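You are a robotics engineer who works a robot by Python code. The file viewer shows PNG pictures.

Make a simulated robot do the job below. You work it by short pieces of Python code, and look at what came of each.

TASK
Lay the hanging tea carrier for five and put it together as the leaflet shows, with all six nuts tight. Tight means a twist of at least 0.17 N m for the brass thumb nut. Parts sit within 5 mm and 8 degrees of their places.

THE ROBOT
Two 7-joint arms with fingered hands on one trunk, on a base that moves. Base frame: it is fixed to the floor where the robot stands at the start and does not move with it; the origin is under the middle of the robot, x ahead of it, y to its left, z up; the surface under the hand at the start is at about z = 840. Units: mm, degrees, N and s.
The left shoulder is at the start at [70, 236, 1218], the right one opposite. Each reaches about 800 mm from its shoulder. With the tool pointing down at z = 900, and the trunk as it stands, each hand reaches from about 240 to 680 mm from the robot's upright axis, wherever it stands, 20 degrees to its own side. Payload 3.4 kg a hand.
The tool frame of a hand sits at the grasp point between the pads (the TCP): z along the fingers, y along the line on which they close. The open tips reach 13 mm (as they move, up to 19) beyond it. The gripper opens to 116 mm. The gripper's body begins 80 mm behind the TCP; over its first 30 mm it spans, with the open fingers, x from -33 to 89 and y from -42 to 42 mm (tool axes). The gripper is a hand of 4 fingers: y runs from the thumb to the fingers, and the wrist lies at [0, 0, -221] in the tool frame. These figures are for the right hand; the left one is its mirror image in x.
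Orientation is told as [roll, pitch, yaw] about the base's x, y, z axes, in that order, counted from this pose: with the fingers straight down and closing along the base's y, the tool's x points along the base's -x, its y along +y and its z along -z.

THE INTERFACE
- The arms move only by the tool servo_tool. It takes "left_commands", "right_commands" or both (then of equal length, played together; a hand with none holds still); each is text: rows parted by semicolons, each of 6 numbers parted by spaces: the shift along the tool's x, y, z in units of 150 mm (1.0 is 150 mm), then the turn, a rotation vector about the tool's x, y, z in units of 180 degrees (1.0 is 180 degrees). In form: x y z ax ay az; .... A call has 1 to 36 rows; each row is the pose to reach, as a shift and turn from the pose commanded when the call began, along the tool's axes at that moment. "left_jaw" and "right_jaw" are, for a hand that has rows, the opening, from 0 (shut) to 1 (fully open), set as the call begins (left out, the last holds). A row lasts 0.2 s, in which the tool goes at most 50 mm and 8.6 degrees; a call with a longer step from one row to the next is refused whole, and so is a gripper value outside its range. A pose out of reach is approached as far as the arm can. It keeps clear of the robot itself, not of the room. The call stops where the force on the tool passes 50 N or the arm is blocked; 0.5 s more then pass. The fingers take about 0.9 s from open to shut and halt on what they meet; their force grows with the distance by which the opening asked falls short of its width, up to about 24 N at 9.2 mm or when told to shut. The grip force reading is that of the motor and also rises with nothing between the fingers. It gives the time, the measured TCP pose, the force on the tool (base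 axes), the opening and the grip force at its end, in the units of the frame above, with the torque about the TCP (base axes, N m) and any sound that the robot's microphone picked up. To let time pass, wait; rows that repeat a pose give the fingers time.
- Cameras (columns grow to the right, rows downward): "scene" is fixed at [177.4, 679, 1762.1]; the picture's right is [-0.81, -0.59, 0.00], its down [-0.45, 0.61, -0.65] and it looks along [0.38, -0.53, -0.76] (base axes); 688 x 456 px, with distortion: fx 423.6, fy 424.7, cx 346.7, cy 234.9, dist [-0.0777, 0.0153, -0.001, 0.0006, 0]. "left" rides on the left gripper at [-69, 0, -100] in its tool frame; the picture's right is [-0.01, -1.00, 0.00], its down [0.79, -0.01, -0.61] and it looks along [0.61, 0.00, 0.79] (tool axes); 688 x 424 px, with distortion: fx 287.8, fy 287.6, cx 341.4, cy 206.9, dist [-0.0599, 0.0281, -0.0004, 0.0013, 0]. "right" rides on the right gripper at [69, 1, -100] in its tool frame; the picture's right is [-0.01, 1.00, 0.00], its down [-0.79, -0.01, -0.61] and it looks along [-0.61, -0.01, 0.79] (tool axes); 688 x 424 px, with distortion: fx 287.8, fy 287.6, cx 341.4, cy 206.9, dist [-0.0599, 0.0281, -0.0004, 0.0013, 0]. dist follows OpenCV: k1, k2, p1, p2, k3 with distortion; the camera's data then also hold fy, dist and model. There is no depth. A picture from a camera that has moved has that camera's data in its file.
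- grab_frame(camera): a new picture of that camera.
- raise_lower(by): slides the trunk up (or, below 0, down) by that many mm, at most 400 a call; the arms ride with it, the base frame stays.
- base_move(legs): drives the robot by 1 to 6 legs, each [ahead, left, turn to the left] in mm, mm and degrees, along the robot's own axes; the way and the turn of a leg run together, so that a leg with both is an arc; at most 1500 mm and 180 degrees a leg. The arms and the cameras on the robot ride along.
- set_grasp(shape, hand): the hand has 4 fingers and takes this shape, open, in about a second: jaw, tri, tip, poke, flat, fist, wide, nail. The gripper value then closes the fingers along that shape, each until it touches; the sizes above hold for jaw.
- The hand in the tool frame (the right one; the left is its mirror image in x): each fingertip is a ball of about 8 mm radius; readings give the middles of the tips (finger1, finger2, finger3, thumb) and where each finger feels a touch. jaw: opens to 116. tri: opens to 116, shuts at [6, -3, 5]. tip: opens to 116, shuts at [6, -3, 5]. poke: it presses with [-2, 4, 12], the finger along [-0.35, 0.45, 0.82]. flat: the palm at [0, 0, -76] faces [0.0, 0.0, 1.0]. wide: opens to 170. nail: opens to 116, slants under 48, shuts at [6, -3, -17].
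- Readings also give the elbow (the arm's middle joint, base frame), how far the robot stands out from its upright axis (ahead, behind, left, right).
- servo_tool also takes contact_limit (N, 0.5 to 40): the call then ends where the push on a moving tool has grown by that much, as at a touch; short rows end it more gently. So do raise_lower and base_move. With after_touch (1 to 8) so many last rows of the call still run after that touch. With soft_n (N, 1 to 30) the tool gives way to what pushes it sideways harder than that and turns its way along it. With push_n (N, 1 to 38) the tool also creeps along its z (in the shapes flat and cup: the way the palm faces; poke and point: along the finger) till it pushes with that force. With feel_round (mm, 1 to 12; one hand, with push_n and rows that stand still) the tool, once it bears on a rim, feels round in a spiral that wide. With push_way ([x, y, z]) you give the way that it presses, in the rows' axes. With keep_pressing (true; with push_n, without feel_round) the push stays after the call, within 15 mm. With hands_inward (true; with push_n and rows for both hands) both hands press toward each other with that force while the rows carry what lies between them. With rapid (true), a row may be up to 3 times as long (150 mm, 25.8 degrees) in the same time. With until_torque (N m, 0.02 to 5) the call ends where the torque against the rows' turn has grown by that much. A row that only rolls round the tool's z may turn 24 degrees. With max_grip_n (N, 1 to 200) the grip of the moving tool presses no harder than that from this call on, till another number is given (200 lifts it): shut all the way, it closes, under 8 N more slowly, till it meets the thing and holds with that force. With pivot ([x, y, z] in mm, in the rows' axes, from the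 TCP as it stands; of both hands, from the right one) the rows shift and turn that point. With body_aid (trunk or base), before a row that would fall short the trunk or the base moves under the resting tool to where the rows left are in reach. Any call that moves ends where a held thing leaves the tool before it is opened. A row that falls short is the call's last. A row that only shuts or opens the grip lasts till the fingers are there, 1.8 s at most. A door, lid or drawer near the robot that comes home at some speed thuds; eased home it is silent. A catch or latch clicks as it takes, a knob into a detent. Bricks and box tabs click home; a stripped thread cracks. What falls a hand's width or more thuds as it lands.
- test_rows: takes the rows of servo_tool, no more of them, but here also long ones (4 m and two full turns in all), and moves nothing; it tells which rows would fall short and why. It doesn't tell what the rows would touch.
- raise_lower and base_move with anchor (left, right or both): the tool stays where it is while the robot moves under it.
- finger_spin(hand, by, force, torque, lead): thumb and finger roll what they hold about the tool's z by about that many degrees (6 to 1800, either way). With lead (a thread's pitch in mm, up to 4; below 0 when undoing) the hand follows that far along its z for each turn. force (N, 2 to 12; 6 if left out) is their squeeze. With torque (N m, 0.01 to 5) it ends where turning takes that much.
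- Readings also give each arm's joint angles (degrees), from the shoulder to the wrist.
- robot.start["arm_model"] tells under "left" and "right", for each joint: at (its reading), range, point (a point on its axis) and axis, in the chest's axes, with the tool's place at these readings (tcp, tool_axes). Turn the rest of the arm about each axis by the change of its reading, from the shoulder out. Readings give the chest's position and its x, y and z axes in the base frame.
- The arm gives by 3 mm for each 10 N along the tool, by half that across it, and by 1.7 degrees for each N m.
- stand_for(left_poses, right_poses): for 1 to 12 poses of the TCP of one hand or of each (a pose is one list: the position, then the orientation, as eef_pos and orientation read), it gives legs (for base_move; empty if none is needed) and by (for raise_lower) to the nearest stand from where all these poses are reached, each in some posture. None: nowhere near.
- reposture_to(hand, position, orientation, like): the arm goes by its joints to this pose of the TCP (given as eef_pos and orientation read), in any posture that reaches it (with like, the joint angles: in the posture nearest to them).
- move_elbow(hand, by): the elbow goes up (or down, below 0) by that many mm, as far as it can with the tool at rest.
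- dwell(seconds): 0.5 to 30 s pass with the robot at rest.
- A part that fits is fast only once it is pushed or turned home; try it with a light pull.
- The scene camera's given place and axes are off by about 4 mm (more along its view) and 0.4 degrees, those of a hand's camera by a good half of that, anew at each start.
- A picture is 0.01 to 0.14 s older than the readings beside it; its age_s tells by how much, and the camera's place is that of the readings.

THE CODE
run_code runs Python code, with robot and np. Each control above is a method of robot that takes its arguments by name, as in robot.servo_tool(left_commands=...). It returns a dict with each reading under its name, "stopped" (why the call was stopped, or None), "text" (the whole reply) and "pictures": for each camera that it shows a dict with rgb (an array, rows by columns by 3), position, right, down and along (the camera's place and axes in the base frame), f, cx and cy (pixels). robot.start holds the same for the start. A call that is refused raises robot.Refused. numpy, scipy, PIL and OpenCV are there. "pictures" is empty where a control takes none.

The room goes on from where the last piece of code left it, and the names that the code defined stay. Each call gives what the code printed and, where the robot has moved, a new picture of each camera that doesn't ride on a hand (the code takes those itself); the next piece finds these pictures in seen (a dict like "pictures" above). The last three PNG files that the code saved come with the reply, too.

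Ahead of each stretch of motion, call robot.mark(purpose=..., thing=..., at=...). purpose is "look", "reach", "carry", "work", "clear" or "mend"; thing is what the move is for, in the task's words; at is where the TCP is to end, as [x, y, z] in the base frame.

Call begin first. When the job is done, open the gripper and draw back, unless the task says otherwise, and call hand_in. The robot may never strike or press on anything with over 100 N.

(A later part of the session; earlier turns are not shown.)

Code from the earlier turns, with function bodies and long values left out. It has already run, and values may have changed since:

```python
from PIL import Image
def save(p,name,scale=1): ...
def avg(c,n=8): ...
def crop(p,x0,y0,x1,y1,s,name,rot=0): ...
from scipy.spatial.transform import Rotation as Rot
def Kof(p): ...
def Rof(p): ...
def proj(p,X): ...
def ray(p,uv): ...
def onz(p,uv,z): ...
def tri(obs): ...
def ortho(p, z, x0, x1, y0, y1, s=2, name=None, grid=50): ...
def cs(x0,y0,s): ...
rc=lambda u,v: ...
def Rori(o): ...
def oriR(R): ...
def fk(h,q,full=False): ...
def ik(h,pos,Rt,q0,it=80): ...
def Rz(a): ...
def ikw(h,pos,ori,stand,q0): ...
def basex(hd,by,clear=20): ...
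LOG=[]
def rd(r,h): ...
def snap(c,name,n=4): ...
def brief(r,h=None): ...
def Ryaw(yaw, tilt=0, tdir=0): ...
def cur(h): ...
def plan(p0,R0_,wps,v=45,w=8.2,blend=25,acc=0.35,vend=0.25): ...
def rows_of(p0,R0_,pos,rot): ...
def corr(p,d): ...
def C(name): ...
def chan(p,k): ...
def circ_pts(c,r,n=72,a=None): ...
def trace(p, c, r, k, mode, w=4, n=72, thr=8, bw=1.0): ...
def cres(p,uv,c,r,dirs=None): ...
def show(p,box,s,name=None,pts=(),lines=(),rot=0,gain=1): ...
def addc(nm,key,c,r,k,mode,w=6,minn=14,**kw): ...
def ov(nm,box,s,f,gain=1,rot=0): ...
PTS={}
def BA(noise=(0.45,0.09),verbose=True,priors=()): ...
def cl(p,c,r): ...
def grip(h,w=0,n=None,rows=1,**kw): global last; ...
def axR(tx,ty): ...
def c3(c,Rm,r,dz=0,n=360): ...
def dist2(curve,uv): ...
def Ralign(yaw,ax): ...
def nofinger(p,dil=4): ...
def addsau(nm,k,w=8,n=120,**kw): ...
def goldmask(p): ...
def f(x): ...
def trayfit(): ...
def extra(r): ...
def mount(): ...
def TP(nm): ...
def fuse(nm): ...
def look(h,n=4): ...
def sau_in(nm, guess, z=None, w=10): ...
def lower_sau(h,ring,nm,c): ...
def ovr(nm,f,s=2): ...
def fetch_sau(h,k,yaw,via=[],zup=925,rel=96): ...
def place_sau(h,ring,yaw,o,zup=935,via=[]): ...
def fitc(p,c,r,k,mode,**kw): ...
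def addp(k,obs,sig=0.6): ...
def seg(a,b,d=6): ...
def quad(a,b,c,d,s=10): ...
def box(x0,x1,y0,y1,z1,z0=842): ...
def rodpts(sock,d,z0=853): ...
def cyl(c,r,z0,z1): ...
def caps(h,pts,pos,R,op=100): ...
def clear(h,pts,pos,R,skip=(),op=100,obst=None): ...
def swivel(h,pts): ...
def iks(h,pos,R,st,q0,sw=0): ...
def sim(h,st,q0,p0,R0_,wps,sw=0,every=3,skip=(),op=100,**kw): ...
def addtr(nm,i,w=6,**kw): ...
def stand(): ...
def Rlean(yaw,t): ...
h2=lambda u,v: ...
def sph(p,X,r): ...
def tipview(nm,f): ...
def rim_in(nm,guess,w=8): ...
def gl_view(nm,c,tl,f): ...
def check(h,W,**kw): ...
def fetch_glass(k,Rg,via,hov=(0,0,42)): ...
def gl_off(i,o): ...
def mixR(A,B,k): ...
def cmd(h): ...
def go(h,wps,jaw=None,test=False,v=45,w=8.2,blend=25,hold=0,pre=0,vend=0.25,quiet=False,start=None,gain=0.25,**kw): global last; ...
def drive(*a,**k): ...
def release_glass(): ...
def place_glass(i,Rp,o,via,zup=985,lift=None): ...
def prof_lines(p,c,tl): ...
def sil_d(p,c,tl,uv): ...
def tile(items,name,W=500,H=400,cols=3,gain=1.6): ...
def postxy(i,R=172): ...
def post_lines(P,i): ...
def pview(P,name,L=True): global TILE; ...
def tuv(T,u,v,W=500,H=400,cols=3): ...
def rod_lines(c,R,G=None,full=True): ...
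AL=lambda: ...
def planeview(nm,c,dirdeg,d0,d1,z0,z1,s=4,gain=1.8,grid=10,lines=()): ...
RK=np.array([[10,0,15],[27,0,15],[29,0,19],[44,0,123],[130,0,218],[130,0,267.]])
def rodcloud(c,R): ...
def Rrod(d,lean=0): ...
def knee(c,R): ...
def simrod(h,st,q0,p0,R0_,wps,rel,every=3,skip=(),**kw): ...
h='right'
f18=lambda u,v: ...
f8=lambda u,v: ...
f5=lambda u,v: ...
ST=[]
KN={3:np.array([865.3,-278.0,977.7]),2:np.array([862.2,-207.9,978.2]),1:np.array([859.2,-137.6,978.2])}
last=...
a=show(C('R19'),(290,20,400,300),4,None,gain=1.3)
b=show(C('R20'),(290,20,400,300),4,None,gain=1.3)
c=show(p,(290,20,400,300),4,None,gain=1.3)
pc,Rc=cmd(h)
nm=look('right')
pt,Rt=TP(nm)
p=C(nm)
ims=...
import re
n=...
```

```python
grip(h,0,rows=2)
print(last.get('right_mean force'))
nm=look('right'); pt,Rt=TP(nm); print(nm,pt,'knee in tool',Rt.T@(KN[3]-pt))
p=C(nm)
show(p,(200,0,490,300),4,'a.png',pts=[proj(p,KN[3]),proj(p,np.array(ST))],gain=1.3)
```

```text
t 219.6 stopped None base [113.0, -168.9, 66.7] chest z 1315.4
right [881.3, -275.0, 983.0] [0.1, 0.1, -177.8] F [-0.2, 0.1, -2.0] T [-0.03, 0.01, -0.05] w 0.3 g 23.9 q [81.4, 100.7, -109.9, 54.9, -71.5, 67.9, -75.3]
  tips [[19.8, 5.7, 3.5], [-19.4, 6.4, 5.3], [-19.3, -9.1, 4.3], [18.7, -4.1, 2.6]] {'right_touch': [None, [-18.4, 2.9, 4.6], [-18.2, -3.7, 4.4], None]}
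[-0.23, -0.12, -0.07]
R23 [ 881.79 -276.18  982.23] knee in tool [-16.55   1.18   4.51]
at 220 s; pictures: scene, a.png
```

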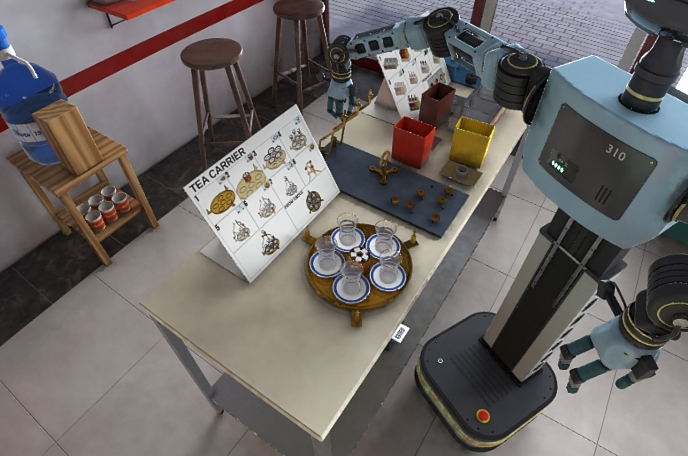

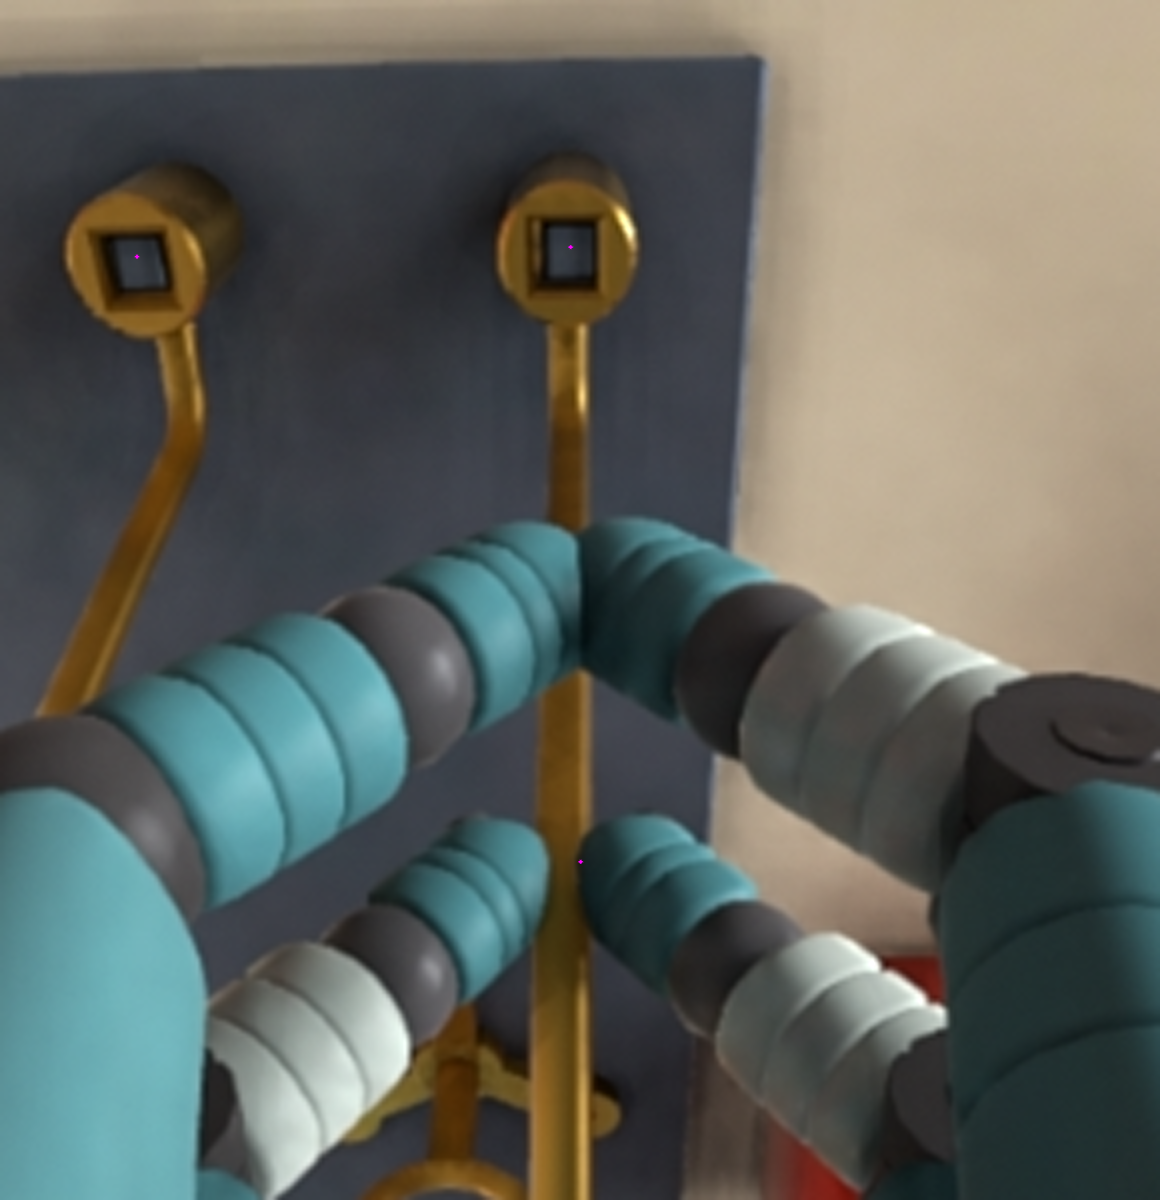

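```python
robot.mark(purpose='carry',thing='first carrier arm',at=[472,213,973])
pc,Rc=cmd(h)
go(h,[(pc+np.array([0,0,50]),Rc)],v=10,hold=2,contact_limit=10,gain=0)
print(last.get('right_mean force'),last['right_fingertips'],last.get('right_touch'))
nm=look('right'); pt,Rt=TP(nm); print(nm,pt)
p=C(nm)
ims=[show(C(k),(230,0,450,330),3,None,gain=1.3) for k in ('R23',nm)]
Image.fromarray(np.hstack(ims)).save('a.png')
```

```text
t 222.9 stopped None base [113.0, -168.9, 66.7] chest z 1315.4
right [882.5, -276.5, 1034.1] [0.1, 0.1, -177.8] F [-1.5, 0.0, -1.5] T [-0.01, -0.04, -0.02] w 0.3 g 24.1 q [80.8, 104.9, -97.6, 59.0, -79.4, 76.9, -73.0]
  err [0.44 0.98 2.47]
[0.21, -0.19, -1.25] [[19.8, 5.7, 3.5], [-19.4, 6.4, 5.3], [-19.3, -9.1, 4.3], [18.7, -4.1, 2.6]] [None, [-18.7, 3.0, 5.0], [-17.6, -3.8, 4.2], None]
R24 [ 882.77 -276.39 1033.94]
at 223 s; pictures: scene, a.png
```

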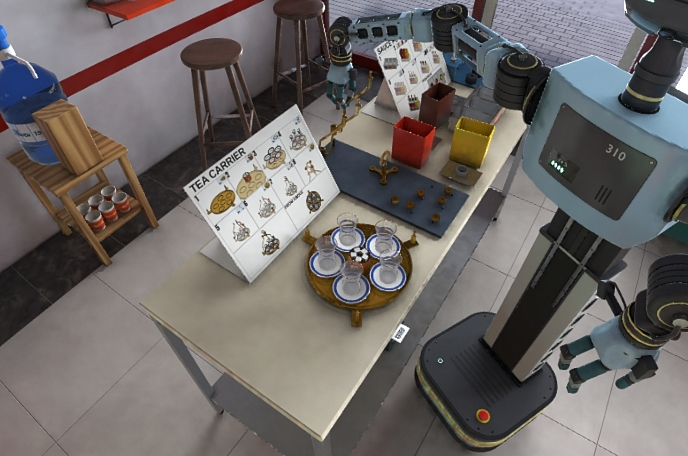

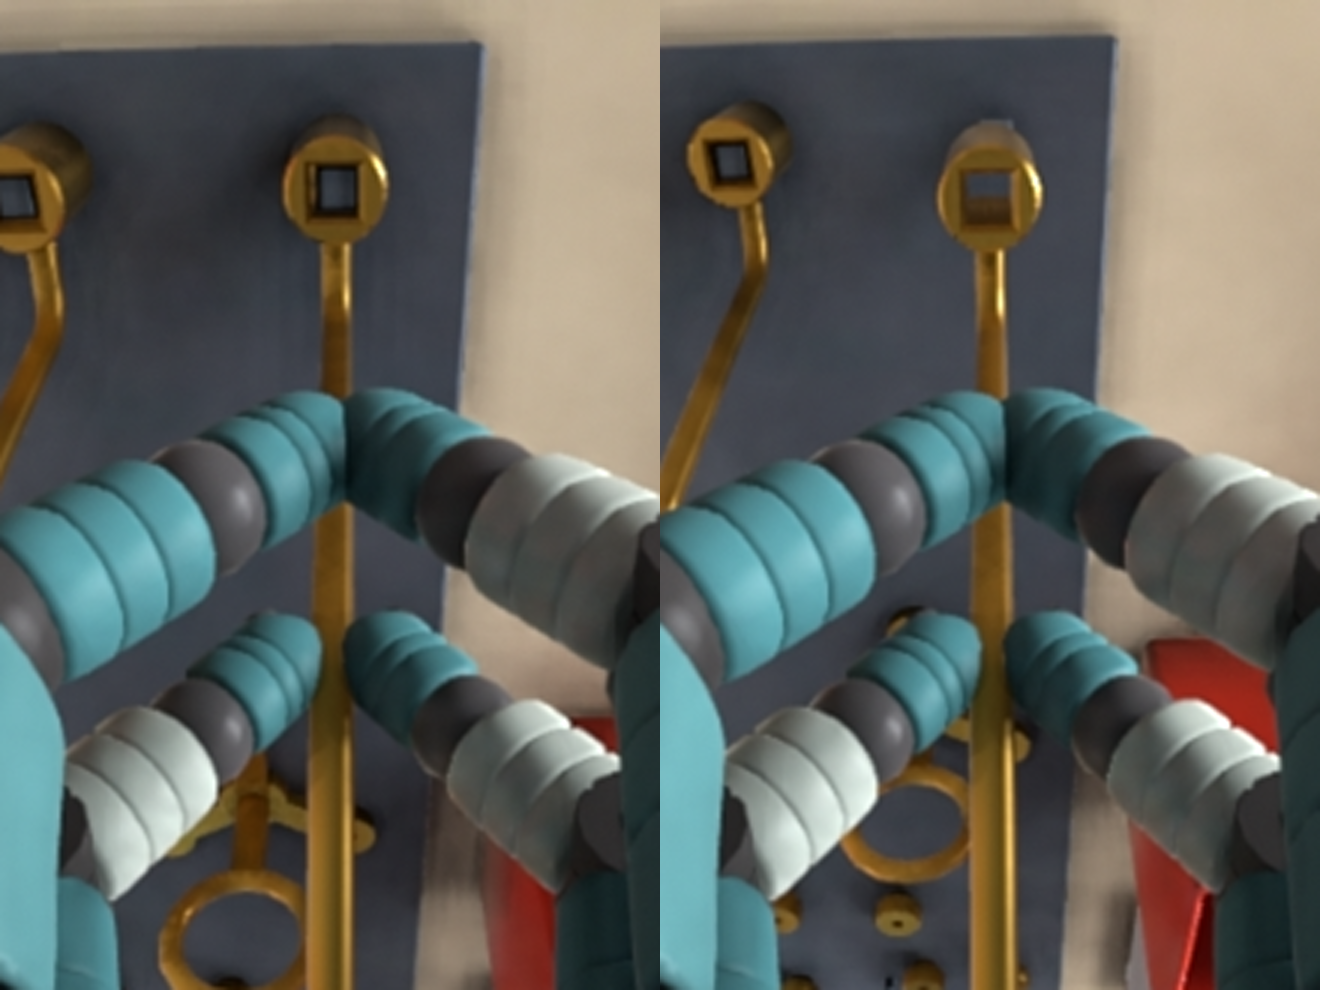

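```python
from scipy.optimize import least_squares
from scipy.ndimage import map_coordinates
SH=27.5  # sleeve height (to be refined)
def sq(a,z): return np.array([(a,a,z),(-a,a,z),(-a,-a,z),(a,-a,z),(a,a,z)],float)
def ring(r,z,n=48): t=np.linspace(0,2*np.pi,n+1); return np.c_[r*np.cos(t),r*np.sin(t),np.full_like(t,z)]
def sleeve_lines(c,R,H=None):
    H=H or SH
    return [np.array(c)+L@R.T for L in (ring(10.6,H-0.6),ring(10.6,0.6),sq(5.9,H),sq(4.8,0),RK)]
c3_=ST[2]-Rrod(182,2)@[0,0,SH]
ims=[]
for k in ('R19','R23'):
    p=C(k); L=[]
    for i in range(3): L+=sleeve_lines(ST[i]-Rrod(182,2)@[0,0,SH],Rrod(182,2))
    ims.append(show(p,(205,30,375,110),10,None,gain=1.5,lines=[proj(p,l) for l in L]))
Image.fromarray(np.vstack(ims)).save('a.png')
show(C('R24'),(310,30,372,110),14,'b.png',gain=1.5)
```

```text
at 223 s; pictures: a.png, b.png
```

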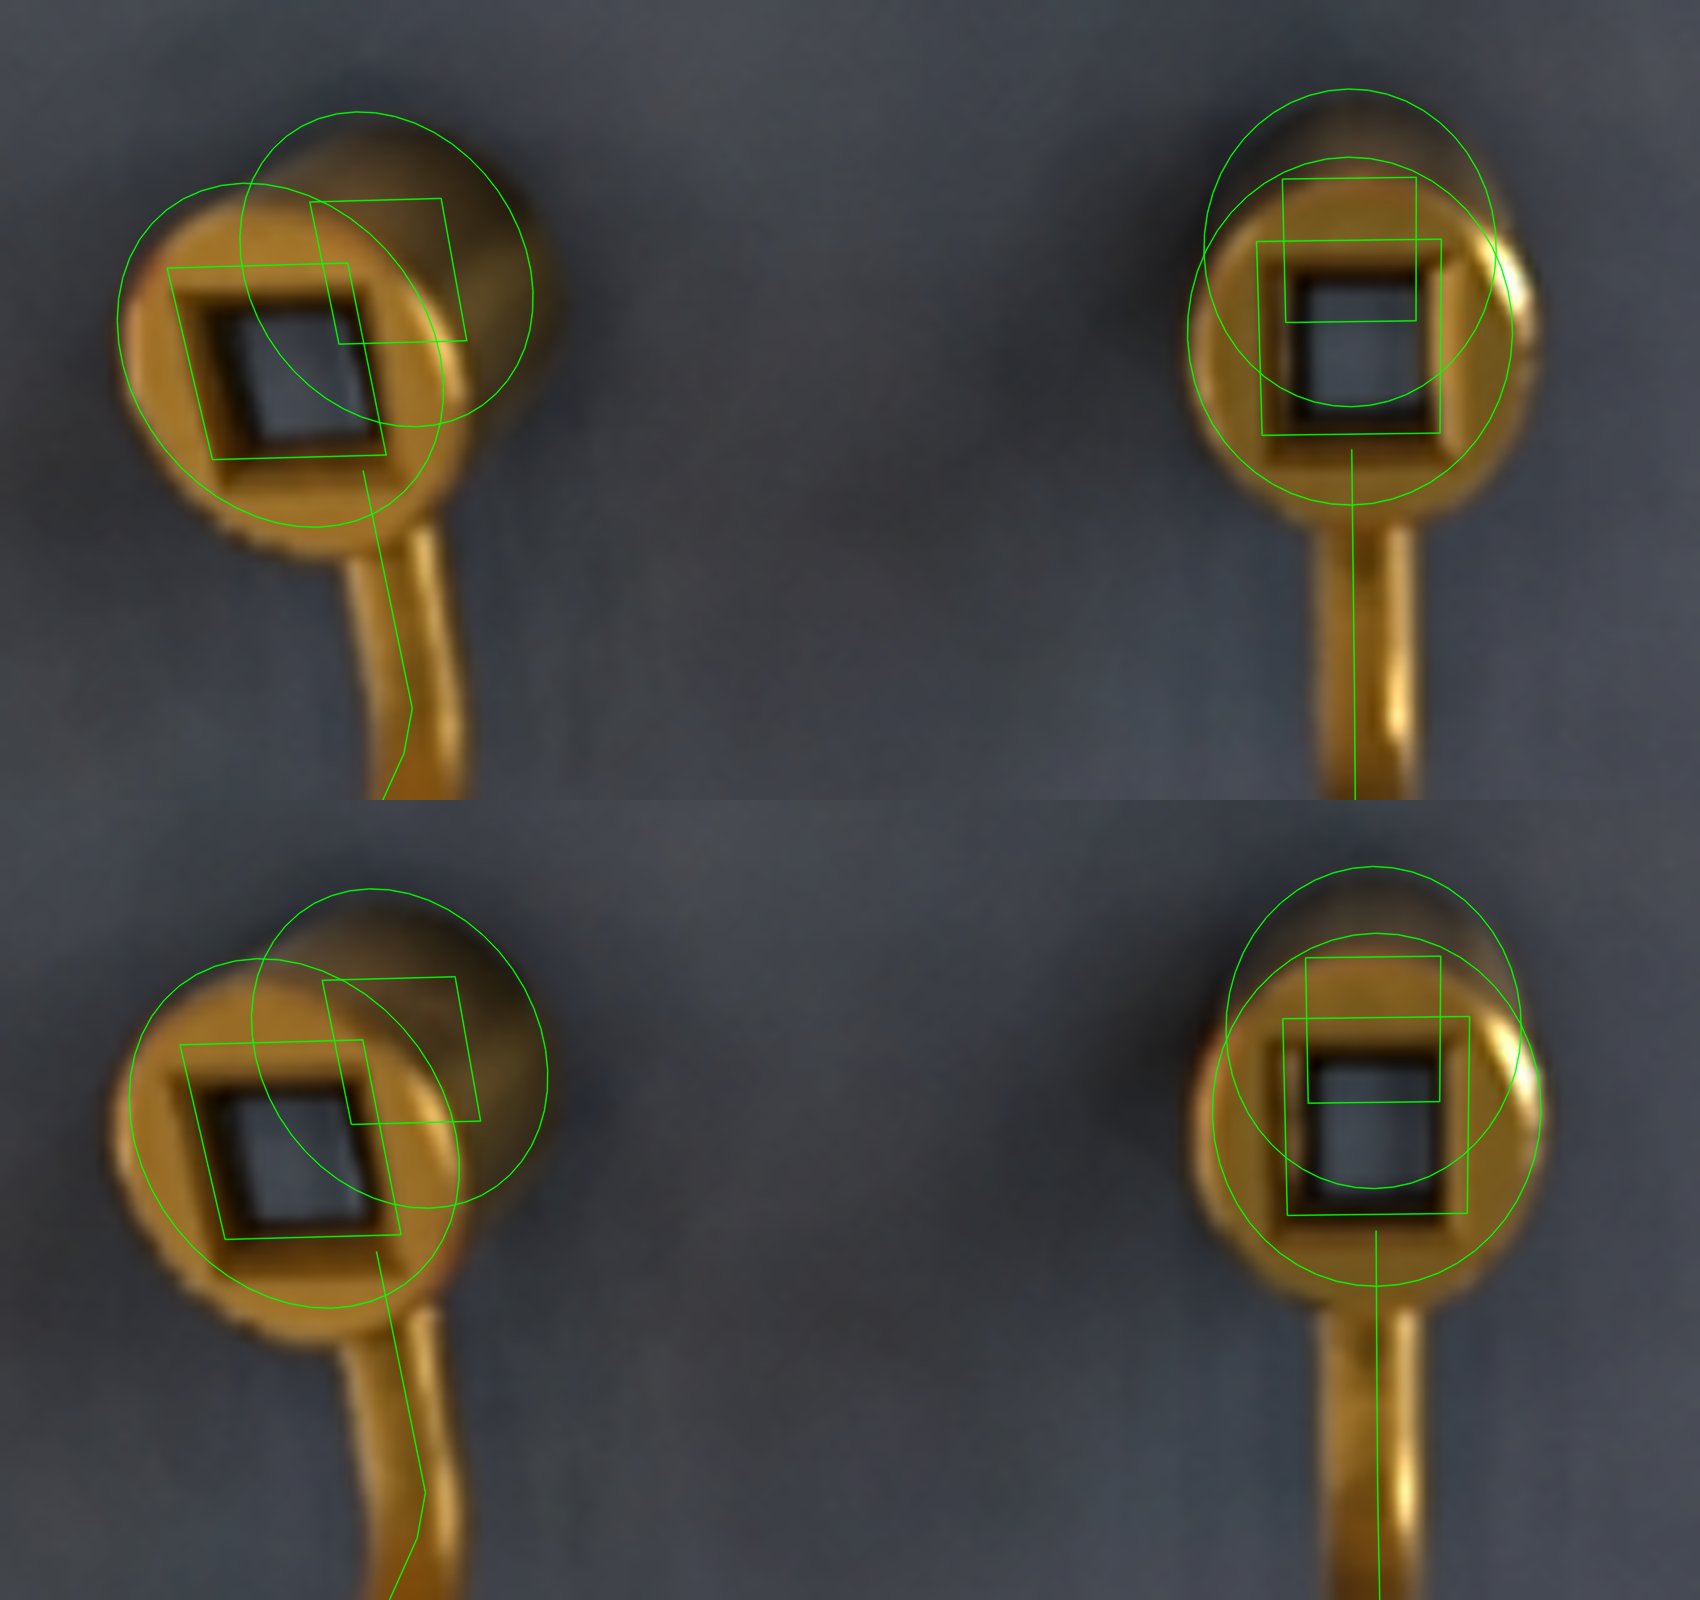

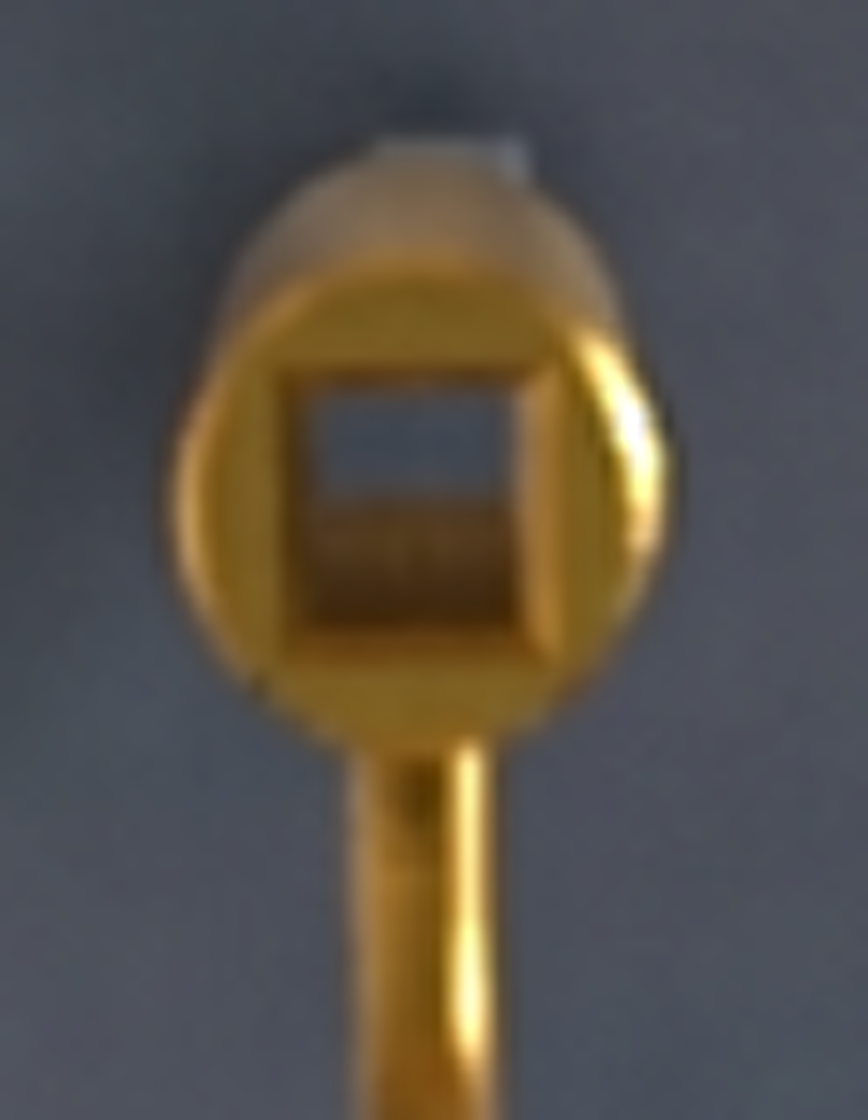

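```python
SH=28.0
def sleeve_lines(c,R,H=None):
    H=H or SH
    return [np.array(c)+L@R.T for L in (ring(11,H-0.6),ring(11,0.6),sq(6,H),sq(5,1),RK)]
def rodmid(p,v,u0,half=14):
    # centre of the brass rod in picture row v
    im=p['flt'].astype(float); row=im[int(v)-2:int(v)+3].mean(0); s=(row[:,0]-row[:,2])/(row.sum(1)+30)
    u=np.arange(int(u0)-half,int(u0)+half+1); s=s[u]; bg=min(s[:3].mean(),s[-3:].mean()); k=np.argmax(np.convolve(s,np.ones(5),'same')); th=(np.median(np.sort(s)[-6:])+bg)/2
    idx=np.where(s>th)[0]; a,b=idx[0],idx[-1]
    ea=a-(s[a]-th)/(s[a]-s[a-1]) if a>0 else a; eb=b+(s[b]-th)/(s[b]-s[b+1]) if b<len(s)-1 else b
    return u[0]+(ea+eb)/2,eb-ea
def toolcam(nm):
    p=dict(C(nm)); pt,Rt=TP(nm)
    p['position']=Rt.T@(p['position']-pt)
    for k in ('right','down','along'): p[k]=Rt.T@p[k]
    return p
def rodfit(nm,uv_top,pin_rod,pin_tool,rows=(262,285,300,320),R0=None):
    p=toolcam(nm); R0=np.diag([-1.,1,-1]) if R0 is None else R0
    def pose(x): R=Rot.from_rotvec(x[:3]).as_matrix()@R0; return pin_tool+x[3:]-R@pin_rod,R
    c,R=pose(np.zeros(6)); U=proj(p,c+seg(RK[3],RK[4],1)@R.T); obs=[]
    for v in rows:
        u0=np.interp(v,U[:,1],U[:,0]); u,w=rodmid(p,v,u0); obs.append((v,u,w))
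    def res(x):
        c,R=pose(x); U=proj(p,c+np.vstack([seg(RK[2],RK[3],1),seg(RK[3],RK[4],1)])@R.T)
        return np.r_[3*(proj(p,c+R@[0,0,SH])-uv_top),[np.interp(v,U[:,1],U[:,0])-u for v,u,w in obs],x[3:]*[3,1,3]]
    r=least_squares(res,np.zeros(6)); c,R=pose(r.x)
    print('rows',np.round(obs,1).tolist(),'res',r.fun.round(1)); print('sleeve bottom in tool',c.round(1),'rotvec deg',np.degrees(r.x[:3]).round(2))
    return c,R
uv23=np.array([205+1370/10-.5,30+(1130-800)/10-.5+0]); print(uv23)
top=onz(C('R23'),uv23,881.0); print(top)
pt,Rt=TP('R23'); PINT=np.array([-17.8,-0.8,4.5]); Rr=Rrod(182.2,2)
PINR=Rr.T@(pt+Rt@PINT-top)+[0,0,SH]; print('pinch in rod frame',PINR)
PINR[1]=0
c,R=rodfit('R23',uv23,PINR,PINT)
uv24=np.array([310+418/14-.5,30+510/14-.5])
c,R=rodfit('R24',uv24,PINR,PINT); HR=(c,R)
p=toolcam('R24'); show(p,(290,30,400,340),5,'a.png',gain=1.5,lines=[proj(p,l) for l in sleeve_lines(c,R)])
```

```text
[341.5  62.5]
[ 913.31 -275.85  881.  ]
pinch in rod frame [ 45.9   -1.67 126.36]
rows [[262.0, 339.7, 16.4], [285.0, 340.4, 16.9], [300.0, 337.5, 21.0], [320.0, 337.6, 20.2]] res [ 0.   0.   0.1 -1.4  1.   0.2 -0.   0.5 -0. ]
sleeve bottom in tool [ 32.4  -0.6 129.2] rotvec deg [2.8  1.96 6.97]
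rows [[262.0, 337.8, 21.6], [285.0, 337.8, 21.7], [300.0, 340.9, 15.6], [320.0, 341.3, 16.3]] res [-0.   0.   0.9  1.6 -1.  -0.7 -0.  -1.7 -0. ]
sleeve bottom in tool [ 29.5   1.2 130.3] rotvec deg [-4.02  0.54 -6.33]
at 223 s; pictures: a.png
```

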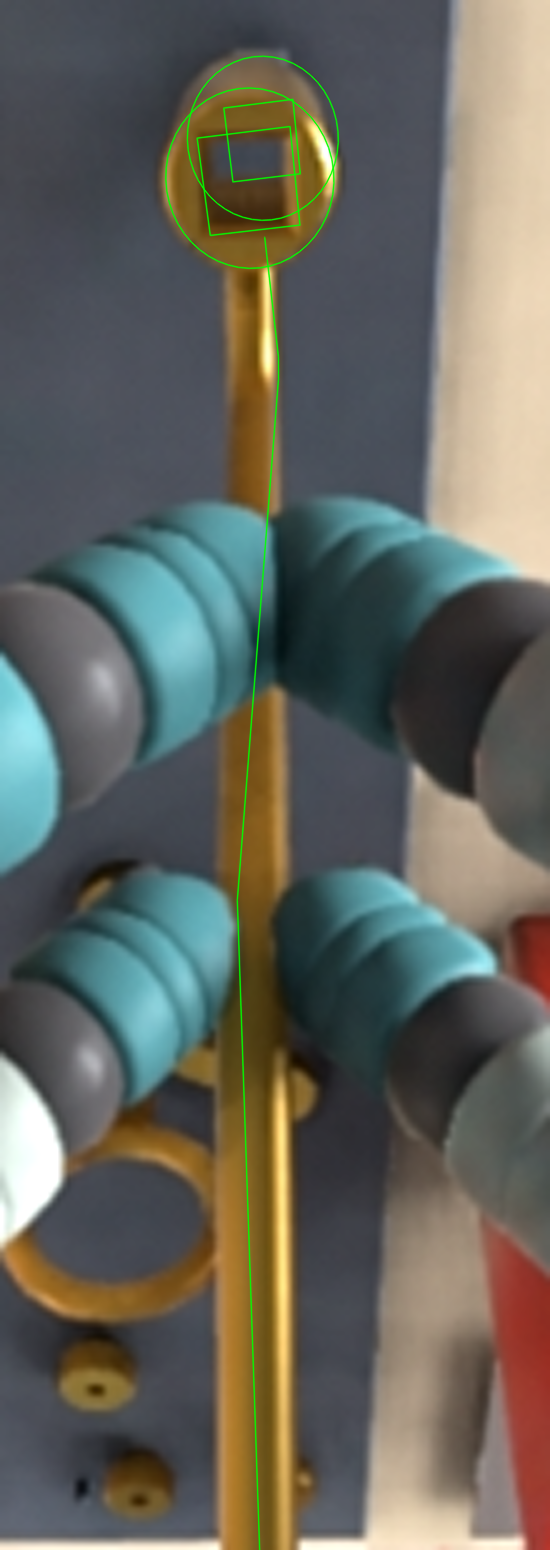

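```python
def rodmid(p,v,u0,w,sr=3.0):
    im=p['flt'].astype(float); row=im[int(v)-1:int(v)+2].mean(0); s=(row[:,0]-row[:,2])/(row.sum(1)+60)
    f=lambda u:np.interp(u,np.arange(len(s)),s)
    cs_=np.arange(u0-sr,u0+sr,0.05); g=lambda e:(f(e+.5)+f(e+1.2)-f(e-.5)-f(e-1.2))/2
    a,b=g(cs_-w/2),-g(cs_+w/2); k=np.argmax(a+b); return cs_[k],min(a[k],b[k])
RDENSE=np.vstack([seg(RK[i],RK[i+1],1) for i in range(4)])
def rodfit(nm,uv_top,pin_rod,pin_tool,rows=(90,96,102,110,118,125,176,184,192,250,265,280,295,310,325,340),x0=None,R0=None,verbose=True):
    p=toolcam(nm); R0=np.diag([-1.,1,-1]) if R0 is None else R0
    def pose(x): R=Rot.from_rotvec(x[:3]).as_matrix()@R0; return pin_tool+x[3:]-R@pin_rod,R
    obs=[]
    def res(x):
        c,R=pose(x); U=proj(p,c+RDENSE@R.T)
        return np.r_[4*(proj(p,c+R@[0,0,SH])-uv_top),[np.interp(v,U[:,1],U[:,0])-u for v,u in obs],x[3:]*[3,0.7,3],np.degrees(x[:3])*0.25]
    x=least_squares(res,np.zeros(6)).x
    for it in range(2):
        c,R=pose(x); X=c+RDENSE@R.T; U=proj(p,X); dep=(X-p['position'])@p['along']; obs=[]
        for v in rows:
            u,q=rodmid(p,v,np.interp(v,U[:,1],U[:,0]),7.0*p['f']/np.interp(v,U[:,1],dep))
            if q>0.04: obs.append((v,u))
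        r=least_squares(res,x,loss='soft_l1',f_scale=0.5); x=r.x
    c,R=pose(x)
    if verbose: print([v for v,u in obs],'res',r.fun[2:-6].round(1)); print('sleeve bottom in tool',c.round(1),'rotvec deg',np.degrees(x[:3]).round(2),'pinch shift',x[3:].round(1))
    return c,R
c,R=rodfit('R23',uv23,PINR,PINT)
c,R=rodfit('R24',uv24,PINR,PINT); HR=(c,R)
p=toolcam('R24'); show(p,(290,30,400,340),4,'a.png',gain=1.5,lines=[proj(p,l) for l in sleeve_lines(c,R)])
def hand_for(cw,Rw,HR):
    Rt=Rw@HR[1].T; return np.array(cw)-Rt@HR[0],Rt
POST={0:(np.array([720.2,104.3]),182.9),1:(np.array([455.0,240.0]),302.9),2:(np.array([470.1,-57.2]),62.9)}
ph,Rh=hand_for(np.r_[POST[1][0],906],Rrod(POST[1][1]),HR); print(ph,oriR(Rh))
rel=rodcloud(HR[0],HR[1])
pc,Rc=cmd(h)
W=[((880,-277,1085),Rc),((820,-277,1135),Rc),((700,-262,1135),Ryaw(196)),((610,-50,1125),Ryaw(245)),(np.r_[ph[:2]+[10,-20],1110],Rh),(ph,Rh)]
q=simrod(h,stand(),np.array(last['right_joint angles']),pc,Rc,W,rel,every=2,skip=('rod3',),v=35,w=7)
```

```text
[90, 96, 102, 110, 118, 125, 176, 184, 192, 250, 265, 280, 295, 310, 340] res [ 0.  -0.2 -0.1  0.1  0.1 -0.1 -0.1 -0.1 -0.1  0.2 -0.4 -0.3 -0.1  0.1  0.5]
sleeve bottom in tool [ 32.3   1.3 129.2] rotvec deg [-1.13  1.91 -0.43] pinch shift [ 0. -0.  0.]
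[90, 96, 102, 110, 118, 125, 176, 184, 192, 250, 295, 310, 325, 340] res [-0.3 -0.2 -0.1  0.1 -0.   0.  -0.1 -0.3 -0.4 -0.4 -0.2  0.5  0.   0.7]
sleeve bottom in tool [ 29.4  -0.4 130.4] rotvec deg [-0.52  0.59 -0.72] pinch shift [ 0.  -0.2 -0. ]
[ 471.27  217.1  1036.67] [ -0.51  -0.6  -57.82]
0 [ 882. -277. 1044.] -178 [ 105.  107. -108.   59.  -92.   85.  -73.] e 0.0 [(62, 'rod2', 'dist'), (108, 'rod1', 'prox')] rod (56, 'rod2') (30, 'own', 'dist')
2 [ 865. -277. 1097.] -178 [ 90. 111. -90.  67. -90.  91. -69.] e 0.0 [(65, 'rod2', 'prox'), (107, 'rod1', 'prox')] rod (59, 'rod2') (30, 'own', 'dist')
4 [ 810. -276. 1134.] -176 [ 85. 122. -82.  87. -88.  95. -62.] e 0.0 [(46, 'rod2', 'dist'), (97, 'rod1', 'prox')] rod (50, 'rod2') (30, 'own', 'dist')
6 [ 742. -267. 1135.] -169 [ 87. 134. -82. 107. -86.  95. -61.] e 0.0 [(36, 'rod2', 'dist'), (89, 'rod1', 'prox')] rod (43, 'rod2') (30, 'own', 'dist')
8 [ 689. -236. 1134.] -158 [ 86. 138. -81. 121. -84.  94. -62.] e 0.0 [(61, 'rod2', 'dist'), (94, 'rod1', 'dist')] rod (57, 'hub') (30, 'own', 'dist')
10 [ 664. -177. 1131.] -144 [ 86. 132. -81. 127. -84.  93. -63.] e 0.0 [(77, 'rod2', 'prox'), (83, 'rod1', 'dist')] rod (72, 'hub') (30, 'own', 'dist')
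12 [ 639. -118. 1128.] -131 [ 85. 122. -80. 131. -84.  93. -63.] e 0.0 [(90, 'rod1', 'prox'), (117, 'rod2', 'prox')] rod (116, 'rod1') (30, 'own', 'dist')
14 [ 614.  -59. 1125.] -117 [ 85. 109. -79. 131. -85.  93. -64.] e 0.0 [(131, 'rod1', 'prox'), (167, 'rod2', 'prox')] rod (69, 'g2') (30, 'own', 'dist')
16 [ 584.   -0. 1122.] -104 [ 84.  95. -79. 129. -86.  94. -66.] e 0.0 [(172, 'g2', 'dist'), (173, 'g1', 'dist')] rod (49, 'g2') (30, 'own', 'dist')
18 [ 554.   58. 1118.] -90 [ 104.   80. -101.  123.  -86.   92.  -70.] e 0.0 [(168, 'g1', 'dist'), (170, 'g2', 'dist')] rod (59, 'g2') (30, 'own', 'dist')
20 [ 523.  117. 1115.] -76 [ 96.  66. -94. 115. -86.  91. -78.] e 0.0 [(165, 'g5', 'dist'), (167, 'g3', 'dist')] rod (42, 'g5') (30, 'own', 'dist')
22 [ 492.  176. 1111.] -63 [ 92.  52. -90. 104. -88.  92. -88.] e 0.0 [(160, 'g5', 'dist'), (166, 'g3', 'dist')] rod (39, 'g5') (30, 'own', 'dist')
24 [ 475.  210. 1064.] -58 [ 88.  44. -93.  96. -91.  87. -93.] e 0.0 [(114, 'g5', 'dist'), (132, 'g3', 'dist')] rod (24, 'g5') (30, 'own', 'dist')
26 [ 471.  217. 1037.] -58 [ 83.  42. -92.  94. -95.  85. -93.] e 0.1 [(87, 'g5', 'dist'), (113, 'g3', 'dist')] rod (25, 'g5') (30, 'own', 'dist')
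at 223 s; pictures: a.png
```

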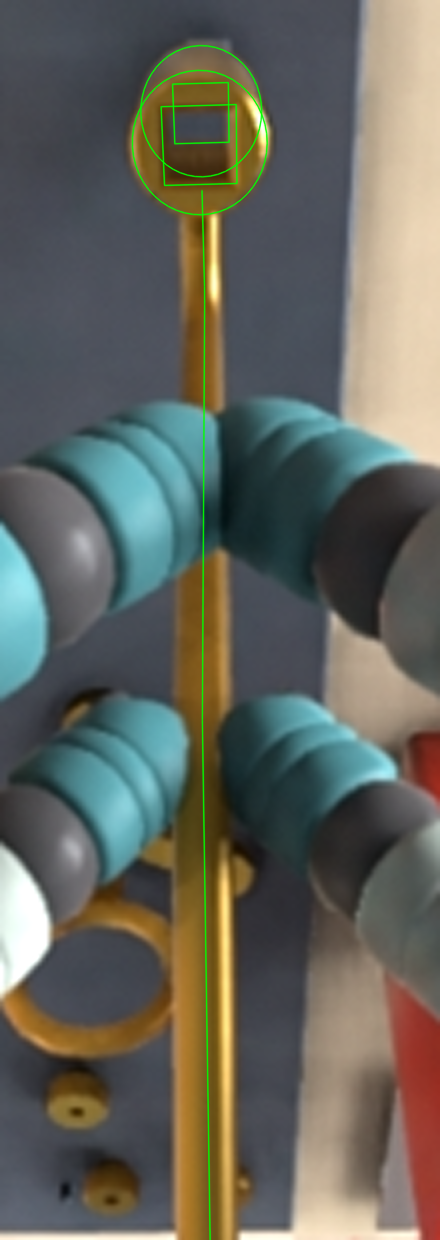

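```python
ph,Rh=hand_for(np.r_[POST[1][0],908],Rrod(POST[1][1]),HR)
W=[((880,-277,1085),Rc),((820,-279,1138),Rc),((700,-266,1138),Ryaw(196)),((610,-50,1130),Ryaw(245)),(np.r_[ph[:2]+[2,-3],1122],Rh),(ph,Rh)]
check(h,W,v=32,w=6.5)
go(h,W,v=32,w=6.5,hold=1)
print(last['right_fingertips'],last.get('right_touch'))
nm=look('right'); pt,Rt=TP(nm); print(nm,pt,oriR(Rt))
p=C(nm)
show(p,(0,0,688,424),2,'a.png',gain=1.2)
show(p,(300,10,385,110),12,'b.png',gain=1.5,pts=[proj(p,PTS['st1'])])
```

```text
t 230.3 stopped None base [113.0, -168.9, 66.7] chest z 1322.2
right [470.6, 216.5, 1040.6] [-0.4, -0.7, -57.7] F [0.3, -0.1, 0.2] T [-0.03, 0.0, -0.04] w 0.0 g 23.6 q [79.8, 41.6, -87.0, 94.3, -97.6, 87.4, -93.1]
  err [-0.67 -0.6   1.93]
[[19.8, 5.7, 3.5], [-19.6, 3.3, 3.3], [-19.0, -3.8, 1.5], [18.7, -4.1, 2.6]] None
R25 [ 470.75  216.73 1040.02] [ -0.4   -0.73 -57.67]
at 230 s; pictures: scene, a.png, b.png
```

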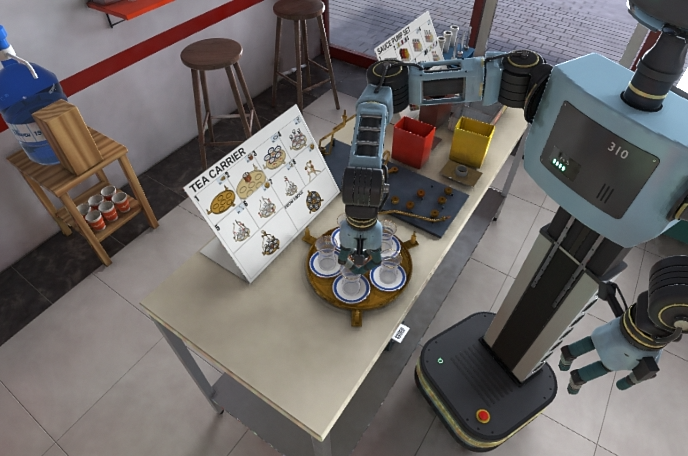

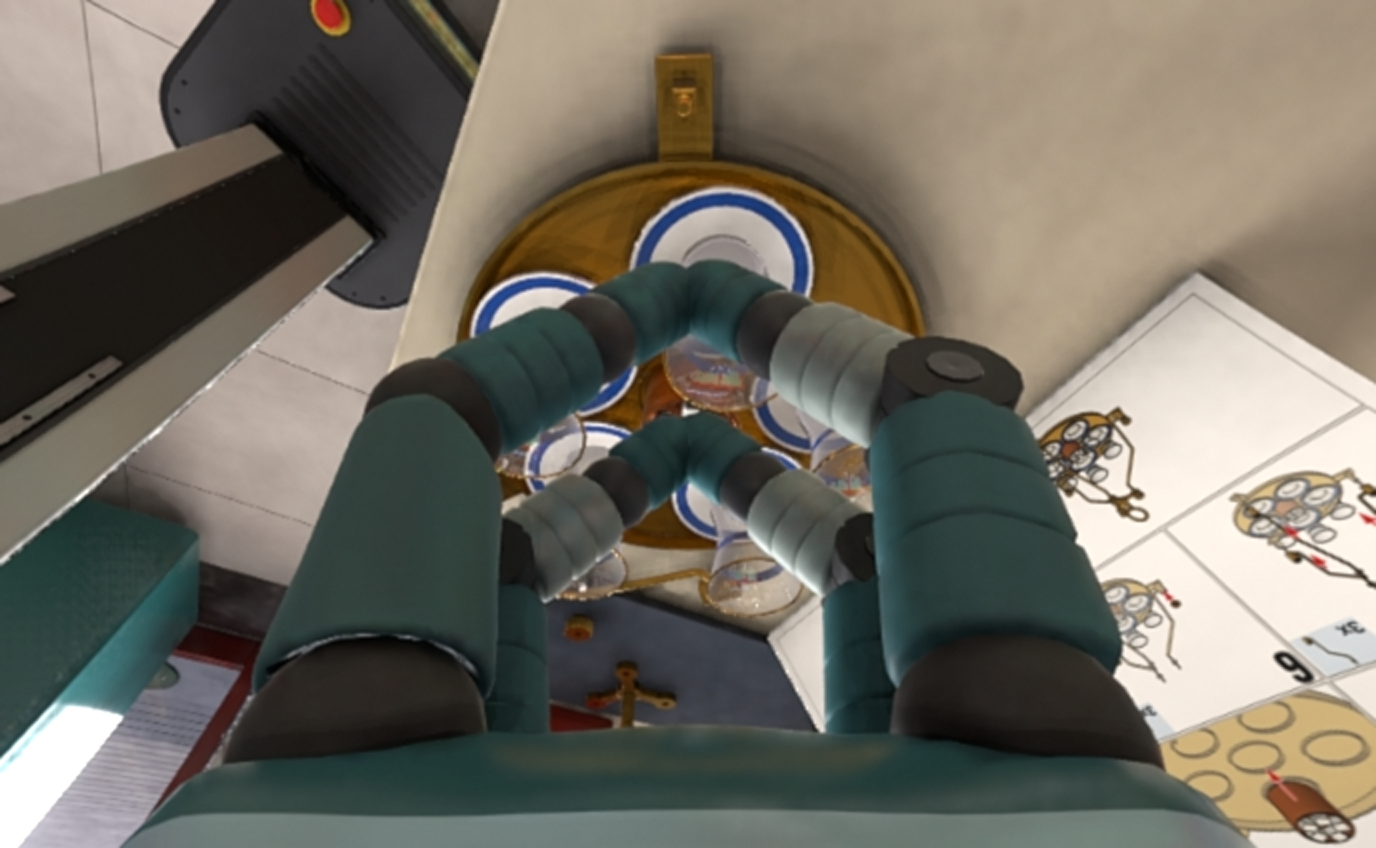

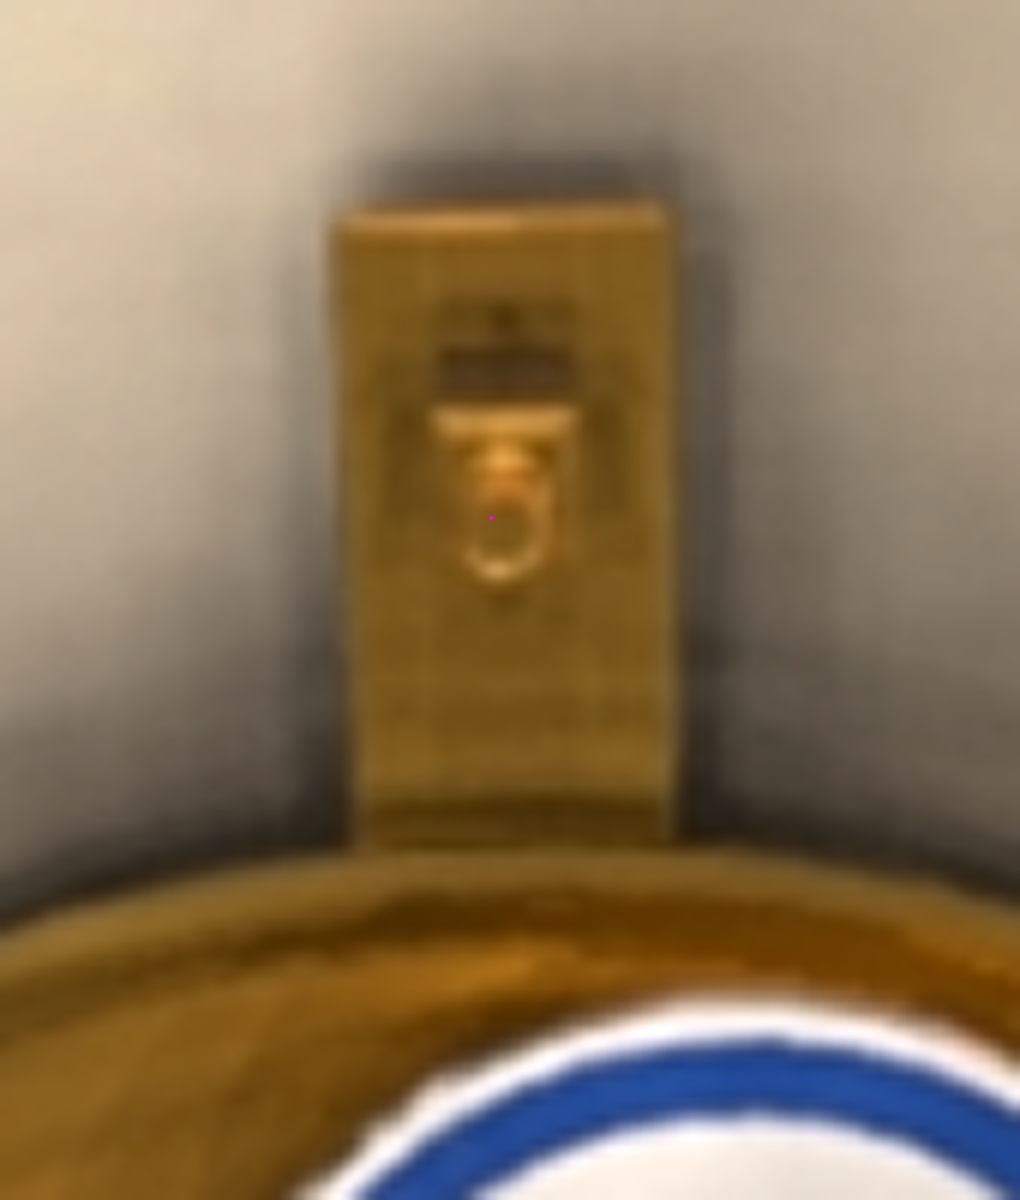

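```python
print(last['text'])
s=look('scene',8); print(s)
a=show(C(s),(290,150,480,340),8,None,gain=1.2); Image.fromarray(a).save('a.png')
show(C('S11'),(290,150,480,340),8,'b.png',gain=1.2)
```

```text
time: 230.3
left_eef_pos: [10.9, 252.4, 1151.1]
left_orientation: [0.2, 0.0, -50.8]
left_ft_force: [0.8, -1.2, -1.2]
left_wrist_torque: [0.0, -0.02, 0.0]
left_grip_width: 62.5
left_finger_force: 0.1
left_shape: jaw
left_fingertips: [[-19.0, 40.1, 3.9], [19.0, 40.5, 4.5], [19.2, -39.8, 3.8], [-19.4, -39.9, 4.2]]
left_joint angles: [54.2, 72.2, -40.9, 134.2, 92.4, -107.4, 30.4]
left_elbow: [-270.7, 177.7, 1276.6]
right_eef_pos: [470.6, 216.5, 1040.6]
right_orientation: [-0.4, -0.7, -57.7]
right_ft_force: [0.3, -0.1, 0.2]
right_wrist_torque: [-0.03, 0.0, -0.04]
right_grip_width: 0.0
right_finger_force: 23.6
right_shape: jaw
right_fingertips: [[19.8, 5.7, 3.5], [-19.6, 3.3, 3.3], [-19.0, -3.8, 1.5], [18.7, -4.1, 2.6]]
right_joint angles: [79.8, 41.6, -87.0, 94.3, -97.6, 87.4, -93.1]
right_elbow: [591.3, -61.2, 1283.2]
right joints allow a turn about the tool's z of: [260.0, -70.0]
trunk travel left (down, up): [-826.0, 114.0]
robot x, y, heading: [113.0, -168.9, 66.7]
stands out: [561.0, 263.0, 563.0, 462.0]
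chest position: [114.0, -167.0, 1322.2]
chest axes: [[0.3978, 0.9175, -0.0025], [-0.9175, 0.3978, -0.0004], [0.0006, 0.0025, 1.0]]
S12
at 230 s; pictures: a.png, b.png
```

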